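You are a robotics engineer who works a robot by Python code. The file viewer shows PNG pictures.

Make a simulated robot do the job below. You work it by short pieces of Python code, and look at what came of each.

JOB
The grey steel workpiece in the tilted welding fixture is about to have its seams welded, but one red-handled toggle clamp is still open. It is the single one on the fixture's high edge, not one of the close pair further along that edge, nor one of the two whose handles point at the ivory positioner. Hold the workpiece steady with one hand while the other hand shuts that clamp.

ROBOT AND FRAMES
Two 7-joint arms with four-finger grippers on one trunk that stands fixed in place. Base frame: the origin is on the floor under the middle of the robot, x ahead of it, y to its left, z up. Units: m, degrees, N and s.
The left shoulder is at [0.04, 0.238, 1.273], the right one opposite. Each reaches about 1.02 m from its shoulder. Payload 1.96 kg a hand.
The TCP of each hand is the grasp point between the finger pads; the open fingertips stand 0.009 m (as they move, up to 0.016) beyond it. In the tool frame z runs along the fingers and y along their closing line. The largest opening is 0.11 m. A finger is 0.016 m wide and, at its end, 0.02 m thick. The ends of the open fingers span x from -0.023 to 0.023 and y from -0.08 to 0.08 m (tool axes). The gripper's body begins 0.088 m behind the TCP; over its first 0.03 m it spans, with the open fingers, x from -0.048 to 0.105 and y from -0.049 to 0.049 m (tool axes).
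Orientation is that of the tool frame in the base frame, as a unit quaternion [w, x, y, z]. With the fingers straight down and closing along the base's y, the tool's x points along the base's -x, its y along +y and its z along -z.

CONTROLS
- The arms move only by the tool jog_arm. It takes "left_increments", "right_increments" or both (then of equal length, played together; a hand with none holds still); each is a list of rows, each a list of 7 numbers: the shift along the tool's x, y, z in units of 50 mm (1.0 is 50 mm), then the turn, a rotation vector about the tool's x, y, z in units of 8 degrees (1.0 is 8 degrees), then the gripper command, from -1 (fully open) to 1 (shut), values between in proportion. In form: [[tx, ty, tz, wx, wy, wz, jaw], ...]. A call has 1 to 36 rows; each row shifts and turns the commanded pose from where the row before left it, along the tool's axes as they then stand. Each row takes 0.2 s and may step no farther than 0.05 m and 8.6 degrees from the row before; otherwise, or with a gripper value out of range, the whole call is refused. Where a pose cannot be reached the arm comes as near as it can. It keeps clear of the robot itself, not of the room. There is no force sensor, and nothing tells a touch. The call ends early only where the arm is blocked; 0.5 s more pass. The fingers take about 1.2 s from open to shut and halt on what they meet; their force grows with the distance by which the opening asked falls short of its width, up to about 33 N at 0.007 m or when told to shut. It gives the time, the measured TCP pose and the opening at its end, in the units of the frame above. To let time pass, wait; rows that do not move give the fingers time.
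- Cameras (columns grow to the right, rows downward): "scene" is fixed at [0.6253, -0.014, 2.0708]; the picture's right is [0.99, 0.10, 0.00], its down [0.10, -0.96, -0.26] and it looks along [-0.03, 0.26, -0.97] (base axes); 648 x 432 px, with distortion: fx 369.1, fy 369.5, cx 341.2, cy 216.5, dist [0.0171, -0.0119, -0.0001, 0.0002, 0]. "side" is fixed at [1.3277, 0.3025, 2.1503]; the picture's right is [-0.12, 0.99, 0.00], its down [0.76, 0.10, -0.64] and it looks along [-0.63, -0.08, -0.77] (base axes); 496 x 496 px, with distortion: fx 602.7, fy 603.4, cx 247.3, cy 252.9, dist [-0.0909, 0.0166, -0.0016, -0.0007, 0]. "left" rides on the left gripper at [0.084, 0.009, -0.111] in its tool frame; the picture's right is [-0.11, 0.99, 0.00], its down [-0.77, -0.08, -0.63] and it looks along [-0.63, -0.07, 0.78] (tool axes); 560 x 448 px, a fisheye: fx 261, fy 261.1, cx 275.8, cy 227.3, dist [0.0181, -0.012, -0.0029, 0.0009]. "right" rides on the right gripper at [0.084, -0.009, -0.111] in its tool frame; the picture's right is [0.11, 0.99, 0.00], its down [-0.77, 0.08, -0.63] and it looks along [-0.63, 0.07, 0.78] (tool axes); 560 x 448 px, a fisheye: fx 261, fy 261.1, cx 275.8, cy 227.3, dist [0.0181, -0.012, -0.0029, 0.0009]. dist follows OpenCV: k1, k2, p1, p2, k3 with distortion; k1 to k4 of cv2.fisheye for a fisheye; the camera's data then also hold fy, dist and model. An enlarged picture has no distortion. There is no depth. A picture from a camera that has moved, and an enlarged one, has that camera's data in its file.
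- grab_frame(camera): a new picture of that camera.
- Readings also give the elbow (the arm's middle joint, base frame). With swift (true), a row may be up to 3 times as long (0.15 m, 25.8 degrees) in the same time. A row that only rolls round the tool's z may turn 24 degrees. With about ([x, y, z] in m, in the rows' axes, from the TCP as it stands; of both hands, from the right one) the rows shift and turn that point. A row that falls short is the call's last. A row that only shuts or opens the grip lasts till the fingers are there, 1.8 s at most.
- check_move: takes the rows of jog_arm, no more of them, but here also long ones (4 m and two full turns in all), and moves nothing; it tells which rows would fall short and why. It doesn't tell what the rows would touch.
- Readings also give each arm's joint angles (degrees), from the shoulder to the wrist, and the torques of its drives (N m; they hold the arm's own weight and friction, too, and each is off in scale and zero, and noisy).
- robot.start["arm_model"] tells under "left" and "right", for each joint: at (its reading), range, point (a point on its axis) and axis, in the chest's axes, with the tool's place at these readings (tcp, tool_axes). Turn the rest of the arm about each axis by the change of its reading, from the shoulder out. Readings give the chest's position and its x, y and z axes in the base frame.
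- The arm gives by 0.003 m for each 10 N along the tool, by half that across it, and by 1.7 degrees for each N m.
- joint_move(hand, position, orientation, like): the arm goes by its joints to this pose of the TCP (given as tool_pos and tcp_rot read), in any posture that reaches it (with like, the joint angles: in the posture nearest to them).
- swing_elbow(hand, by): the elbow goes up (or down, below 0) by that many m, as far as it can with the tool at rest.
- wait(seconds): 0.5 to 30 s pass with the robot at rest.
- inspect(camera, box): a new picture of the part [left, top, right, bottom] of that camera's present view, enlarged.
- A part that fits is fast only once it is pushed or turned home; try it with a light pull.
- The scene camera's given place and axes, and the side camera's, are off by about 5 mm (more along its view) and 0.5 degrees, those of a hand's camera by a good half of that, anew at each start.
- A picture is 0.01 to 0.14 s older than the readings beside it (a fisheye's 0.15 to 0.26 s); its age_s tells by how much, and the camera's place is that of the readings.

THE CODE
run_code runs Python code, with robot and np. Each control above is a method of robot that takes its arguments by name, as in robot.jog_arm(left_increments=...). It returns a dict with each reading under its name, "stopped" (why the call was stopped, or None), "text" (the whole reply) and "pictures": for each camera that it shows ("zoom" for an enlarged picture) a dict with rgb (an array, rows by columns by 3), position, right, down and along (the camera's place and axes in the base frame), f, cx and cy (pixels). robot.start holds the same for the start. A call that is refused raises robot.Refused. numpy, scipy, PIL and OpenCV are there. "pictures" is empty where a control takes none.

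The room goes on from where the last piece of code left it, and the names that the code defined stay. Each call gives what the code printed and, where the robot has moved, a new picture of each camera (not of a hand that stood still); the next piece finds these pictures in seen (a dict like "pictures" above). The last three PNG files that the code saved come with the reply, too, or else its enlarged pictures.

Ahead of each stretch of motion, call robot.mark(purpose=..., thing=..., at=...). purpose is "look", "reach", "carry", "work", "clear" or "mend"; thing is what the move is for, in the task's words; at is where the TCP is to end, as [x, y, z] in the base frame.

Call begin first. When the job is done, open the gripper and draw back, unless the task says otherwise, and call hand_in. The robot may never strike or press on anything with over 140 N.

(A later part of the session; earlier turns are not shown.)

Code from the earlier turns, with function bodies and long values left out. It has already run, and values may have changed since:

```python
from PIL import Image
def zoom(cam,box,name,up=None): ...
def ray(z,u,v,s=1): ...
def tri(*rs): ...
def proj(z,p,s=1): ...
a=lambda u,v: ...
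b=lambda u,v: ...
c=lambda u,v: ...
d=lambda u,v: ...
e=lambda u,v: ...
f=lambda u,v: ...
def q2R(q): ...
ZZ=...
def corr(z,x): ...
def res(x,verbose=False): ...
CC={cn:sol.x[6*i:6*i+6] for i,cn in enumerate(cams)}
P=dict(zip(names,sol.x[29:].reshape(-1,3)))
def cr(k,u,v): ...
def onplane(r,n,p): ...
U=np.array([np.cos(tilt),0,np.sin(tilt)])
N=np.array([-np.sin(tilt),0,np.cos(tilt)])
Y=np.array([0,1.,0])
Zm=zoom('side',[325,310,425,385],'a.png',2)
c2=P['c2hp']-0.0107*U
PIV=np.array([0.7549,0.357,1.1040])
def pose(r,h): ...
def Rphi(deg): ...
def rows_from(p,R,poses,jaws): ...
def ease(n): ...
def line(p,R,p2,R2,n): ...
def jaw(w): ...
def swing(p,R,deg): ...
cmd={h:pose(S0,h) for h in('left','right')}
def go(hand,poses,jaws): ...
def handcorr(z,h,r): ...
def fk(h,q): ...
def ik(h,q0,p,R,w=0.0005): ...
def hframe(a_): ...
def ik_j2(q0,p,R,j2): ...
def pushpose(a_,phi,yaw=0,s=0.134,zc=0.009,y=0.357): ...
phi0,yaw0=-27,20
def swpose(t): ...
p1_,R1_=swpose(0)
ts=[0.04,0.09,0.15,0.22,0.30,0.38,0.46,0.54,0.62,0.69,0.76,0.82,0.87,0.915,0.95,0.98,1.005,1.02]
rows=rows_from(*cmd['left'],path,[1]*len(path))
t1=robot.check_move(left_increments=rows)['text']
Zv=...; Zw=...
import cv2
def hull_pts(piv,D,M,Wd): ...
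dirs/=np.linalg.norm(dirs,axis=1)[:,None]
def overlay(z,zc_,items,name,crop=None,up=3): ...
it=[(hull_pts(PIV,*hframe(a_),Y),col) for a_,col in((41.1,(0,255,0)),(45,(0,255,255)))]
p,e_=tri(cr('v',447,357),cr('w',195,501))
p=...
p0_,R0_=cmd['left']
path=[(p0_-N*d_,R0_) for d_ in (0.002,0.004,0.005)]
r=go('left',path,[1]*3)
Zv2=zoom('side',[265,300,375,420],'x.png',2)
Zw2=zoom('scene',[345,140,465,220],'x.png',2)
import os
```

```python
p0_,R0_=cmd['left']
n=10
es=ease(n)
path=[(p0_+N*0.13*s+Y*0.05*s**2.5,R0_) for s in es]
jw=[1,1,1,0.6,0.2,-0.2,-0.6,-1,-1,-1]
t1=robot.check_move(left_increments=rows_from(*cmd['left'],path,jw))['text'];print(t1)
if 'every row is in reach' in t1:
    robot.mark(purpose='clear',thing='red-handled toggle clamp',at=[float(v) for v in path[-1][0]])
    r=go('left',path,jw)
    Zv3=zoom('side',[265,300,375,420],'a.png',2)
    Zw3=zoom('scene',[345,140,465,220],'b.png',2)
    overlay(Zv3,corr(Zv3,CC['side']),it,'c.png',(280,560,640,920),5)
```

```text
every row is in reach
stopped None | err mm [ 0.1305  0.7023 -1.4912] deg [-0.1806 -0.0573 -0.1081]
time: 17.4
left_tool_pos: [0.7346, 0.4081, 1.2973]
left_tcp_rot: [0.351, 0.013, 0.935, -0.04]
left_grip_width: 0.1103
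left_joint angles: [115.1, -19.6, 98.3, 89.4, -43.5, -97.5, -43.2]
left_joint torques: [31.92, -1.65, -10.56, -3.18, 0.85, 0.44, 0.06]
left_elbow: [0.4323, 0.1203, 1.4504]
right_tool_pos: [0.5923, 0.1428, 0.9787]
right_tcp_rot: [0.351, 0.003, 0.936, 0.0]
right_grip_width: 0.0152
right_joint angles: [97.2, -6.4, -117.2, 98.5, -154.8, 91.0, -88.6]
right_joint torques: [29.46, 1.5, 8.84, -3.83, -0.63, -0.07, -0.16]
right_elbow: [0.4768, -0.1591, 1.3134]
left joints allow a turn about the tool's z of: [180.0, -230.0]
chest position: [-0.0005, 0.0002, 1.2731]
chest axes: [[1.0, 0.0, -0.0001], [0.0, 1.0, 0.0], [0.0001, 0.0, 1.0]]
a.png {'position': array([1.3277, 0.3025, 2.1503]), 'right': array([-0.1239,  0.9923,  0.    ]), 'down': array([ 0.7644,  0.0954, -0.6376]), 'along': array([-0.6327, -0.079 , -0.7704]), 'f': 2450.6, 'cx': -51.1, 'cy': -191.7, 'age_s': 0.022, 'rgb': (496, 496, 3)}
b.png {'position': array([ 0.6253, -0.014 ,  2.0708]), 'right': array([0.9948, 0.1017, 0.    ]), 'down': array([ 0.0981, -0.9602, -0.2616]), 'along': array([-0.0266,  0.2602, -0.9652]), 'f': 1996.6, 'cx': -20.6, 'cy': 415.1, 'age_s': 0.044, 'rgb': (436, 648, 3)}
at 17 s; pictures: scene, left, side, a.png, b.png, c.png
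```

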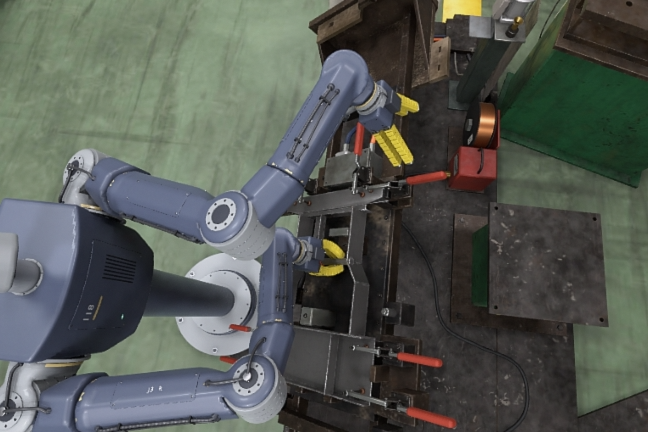

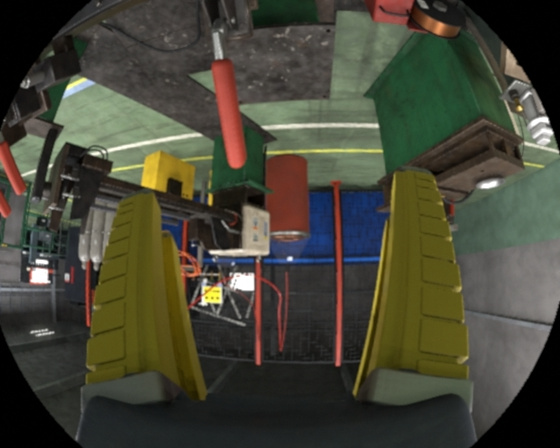

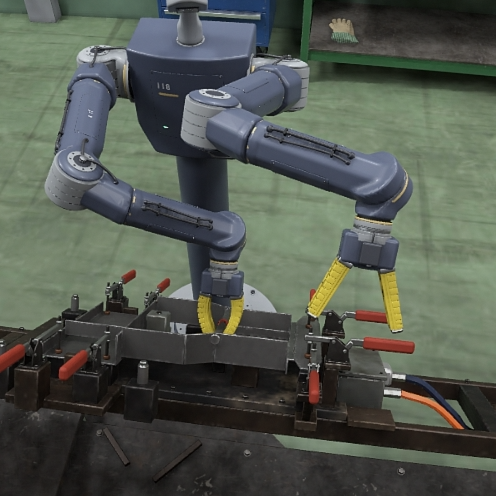

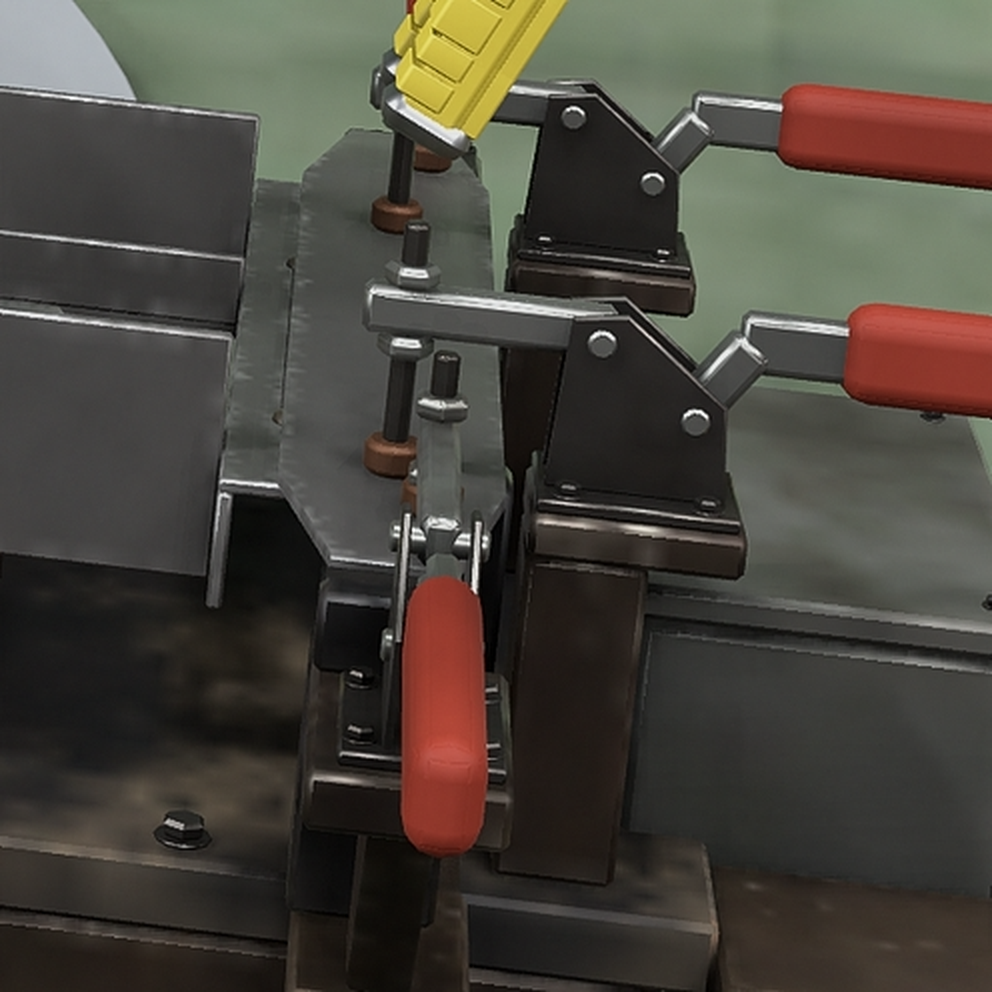

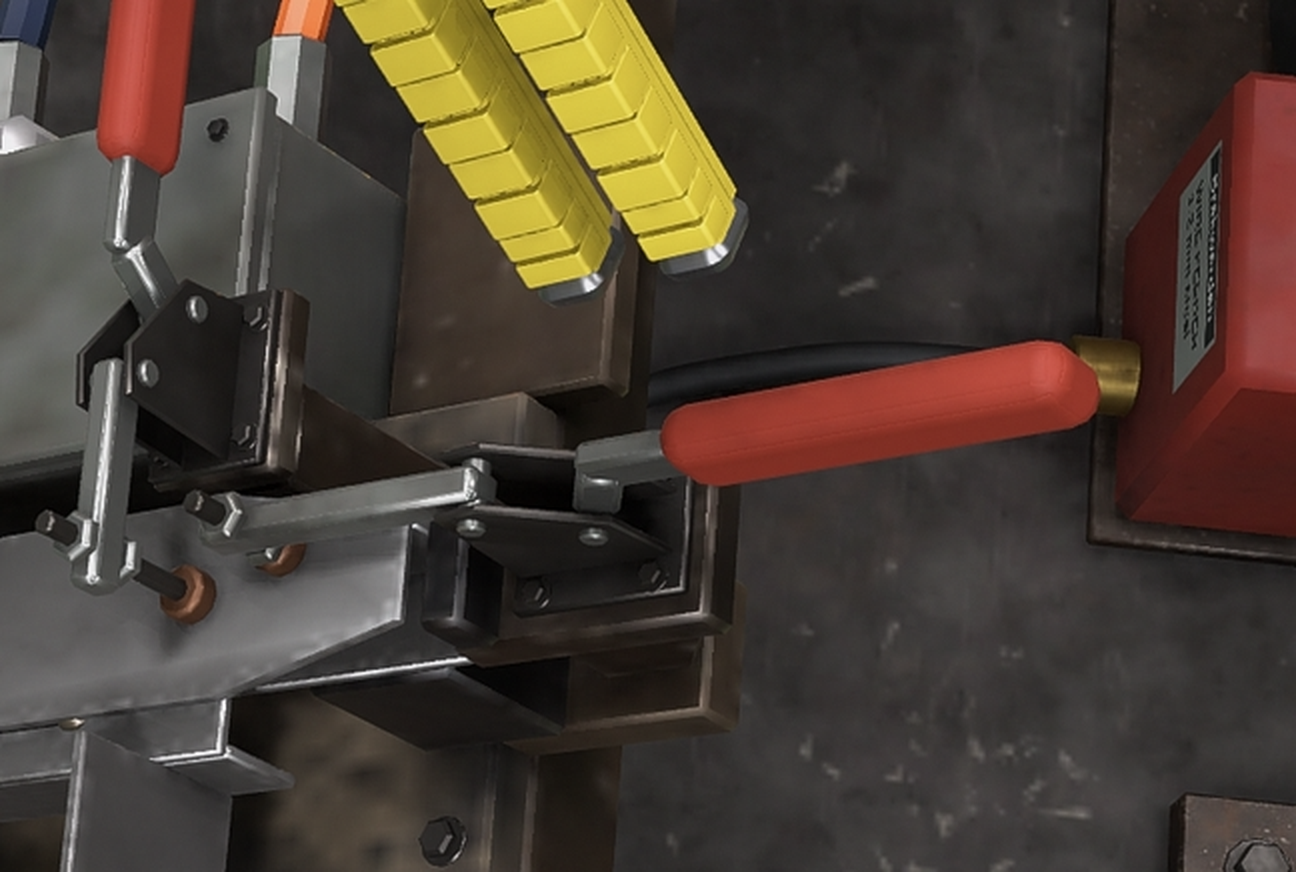

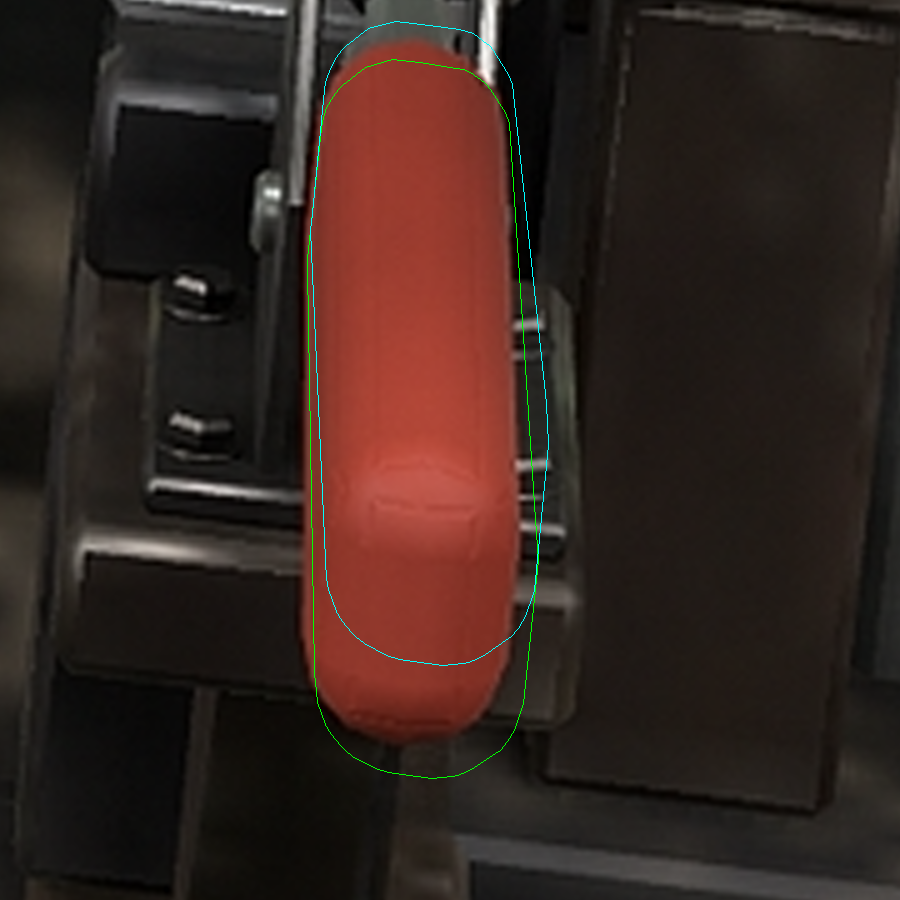

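```python
p0_,R0_=cmd['right']
n=10
path=[(p0_,R0_)]+[(p0_+N*0.13*s-Y*0.05*s**3,R0_) for s in ease(n)]
jw=[jaw(0.05)]+list(np.maximum(np.linspace(jaw(0.055),-1.4,n),-1))
t1=robot.check_move(right_increments=rows_from(*cmd['right'],path,jw))['text'];print(t1)
if 'every row is in reach' in t1:
    robot.mark(purpose='clear',thing='grey steel workpiece',at=[float(v) for v in path[-1][0]])
    r=go('right',path,jw)
    Zv4=zoom('side',[265,300,375,420],'a.png',2)
    Zf4=zoom('side',[0,230,430,450],'b.png',2.5)
    Ze4=zoom('scene',[240,130,470,432],'c.png',2)
    d_=np.abs(Zv4['rgb'].astype(float)-Zv3['rgb']).mean(2)[120:];print('diff',d_.mean(),(d_>40).mean())
```

```text
every row is in reach
stopped None | err mm [ 0.1948  0.8    -0.7849] deg [-0.2818 -0.0121  0.2281]
time: 20.4
left_tool_pos: [0.7347, 0.4078, 1.2972]
left_tcp_rot: [0.351, 0.013, 0.935, -0.04]
left_grip_width: 0.1103
left_joint angles: [115.1, -19.6, 98.3, 89.4, -43.5, -97.4, -43.2]
left_joint torques: [31.02, -1.4, -10.89, -3.06, 0.86, 0.52, 0.01]
left_elbow: [0.4323, 0.1203, 1.4504]
right_tool_pos: [0.5066, 0.0938, 1.0753]
right_tcp_rot: [0.351, 0.001, 0.936, 0.003]
right_grip_width: 0.1098
right_joint angles: [109.2, -1.6, -111.7, 120.1, -151.1, 101.1, -83.6]
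right_joint torques: [24.32, 1.52, 6.78, -4.43, -0.37, 0.08, -0.09]
right_elbow: [0.4603, -0.1953, 1.4054]
right joints allow a turn about the tool's z of: [270.0, -120.0]
chest position: [-0.0007, 0.0002, 1.2731]
chest axes: [[1.0, 0.0, 0.0001], [0.0, 1.0, 0.0], [-0.0001, 0.0, 1.0]]
a.png {'position': array([1.3277, 0.3025, 2.1503]), 'right': array([-0.1239,  0.9923,  0.    ]), 'down': array([ 0.7644,  0.0954, -0.6376]), 'along': array([-0.6327, -0.079 , -0.7704]), 'f': 2450.6, 'cx': -51.1, 'cy': -191.7, 'age_s': 0.019, 'rgb': (496, 496, 3)}
b.png {'position': array([1.3277, 0.3025, 2.1503]), 'right': array([-0.1239,  0.9923,  0.    ]), 'down': array([ 0.7644,  0.0954, -0.6376]), 'along': array([-0.6327, -0.079 , -0.7704]), 'f': 679.4, 'cx': 285.7, 'cy': 201.6, 'age_s': 0.019, 'rgb': (496, 496, 3)}
c.png {'position': array([ 0.6253, -0.014 ,  2.0708]), 'right': array([0.9948, 0.1017, 0.    ]), 'down': array([ 0.0981, -0.9602, -0.2616]), 'along': array([-0.0266,  0.2602, -0.9652]), 'f': 535.6, 'cx': 304.0, 'cy': 125.1, 'age_s': 0.042, 'rgb': (436, 648, 3)}
diff 1.2858273993365361 0.00021984385724090598
at 20 s; pictures: scene, right, side, a.png, b.png, c.png
```

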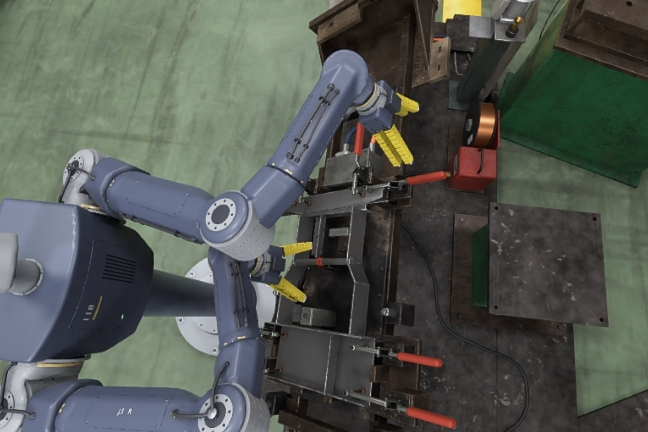

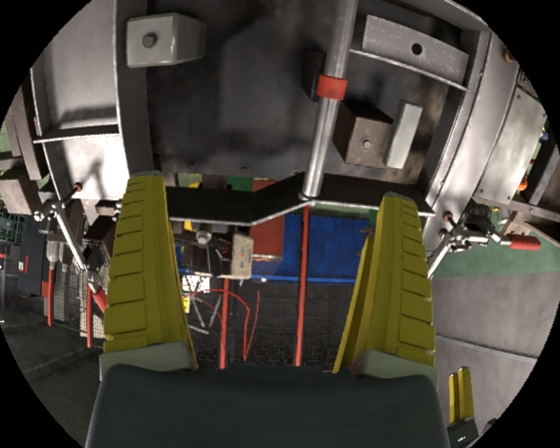

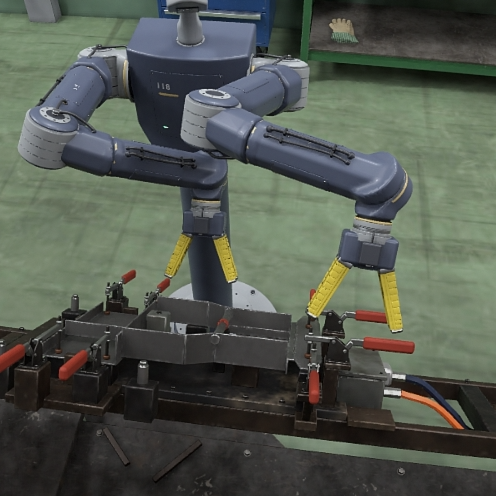

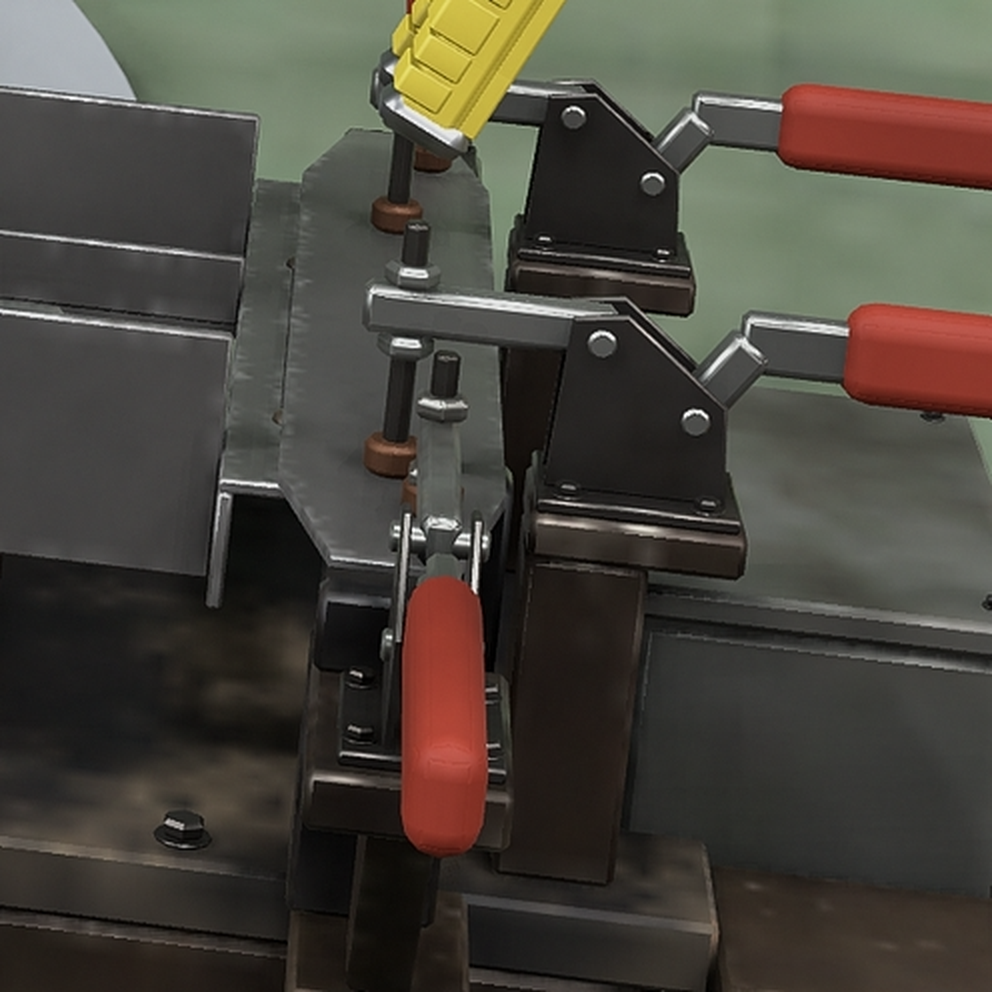

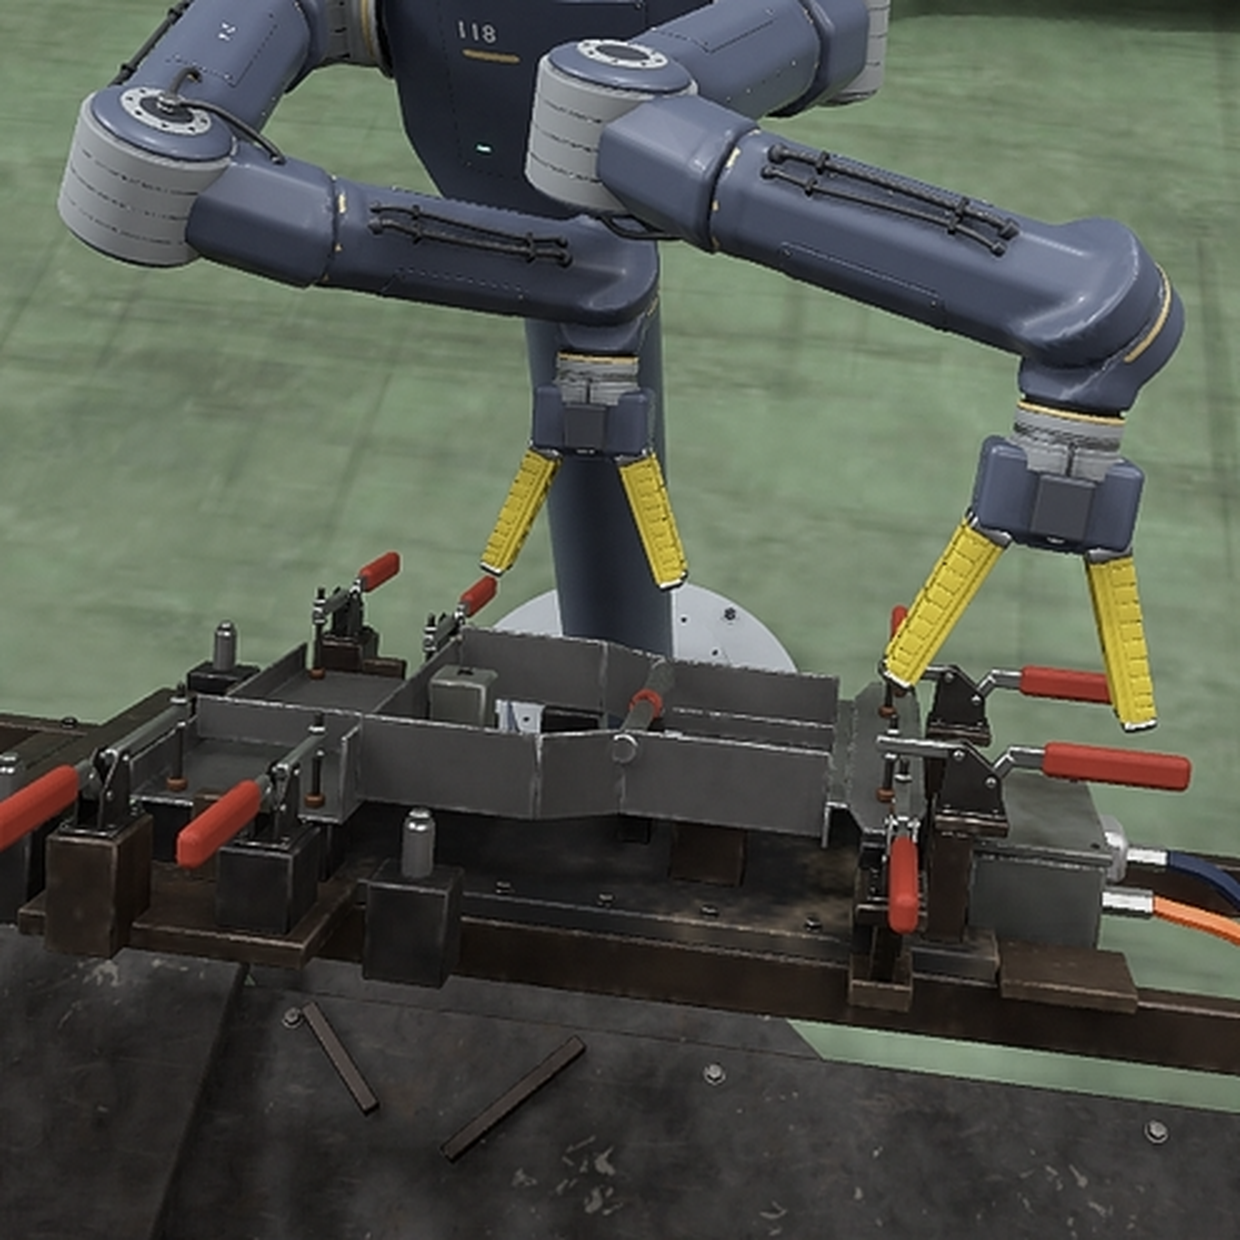

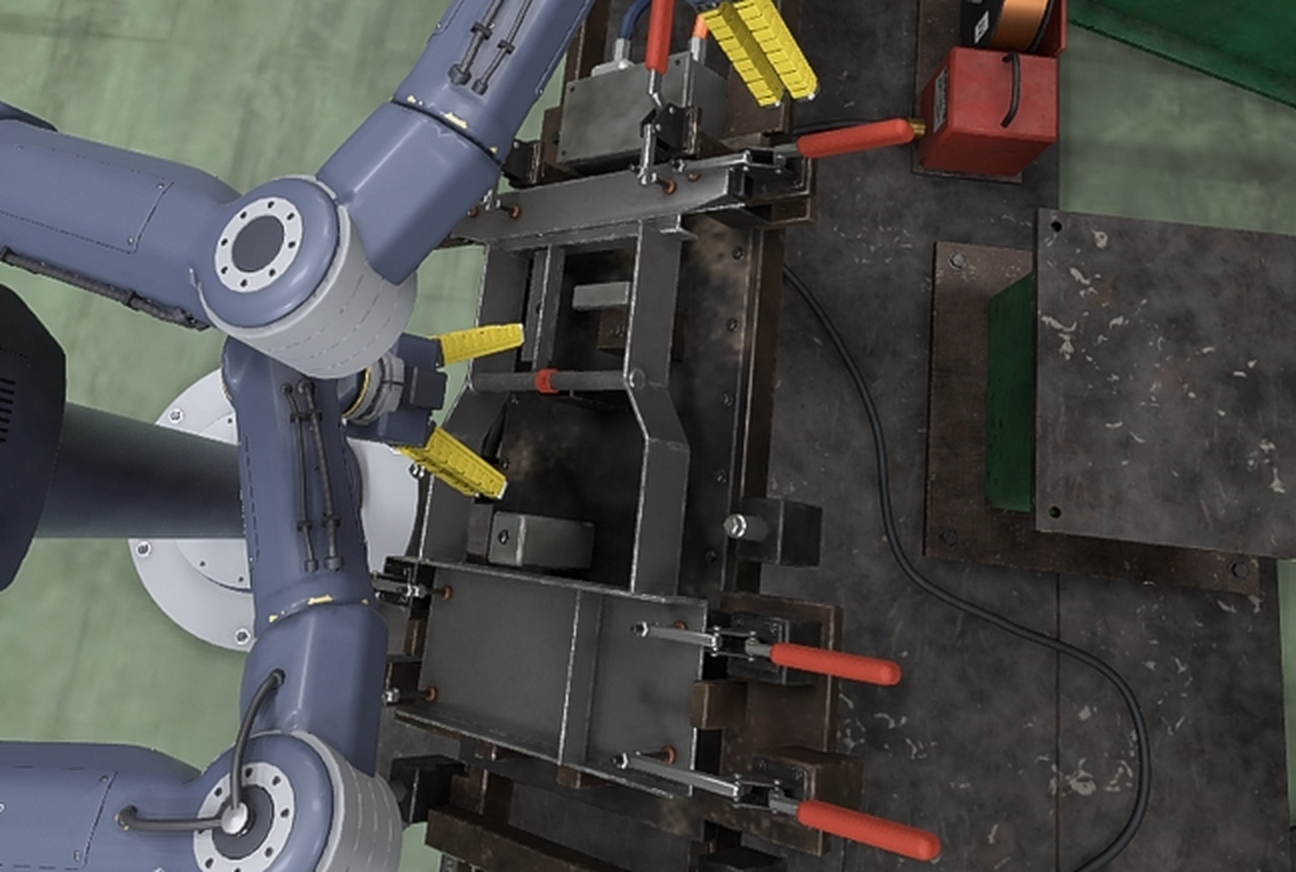

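Request:
hand_in()

```text
Handed in.
```

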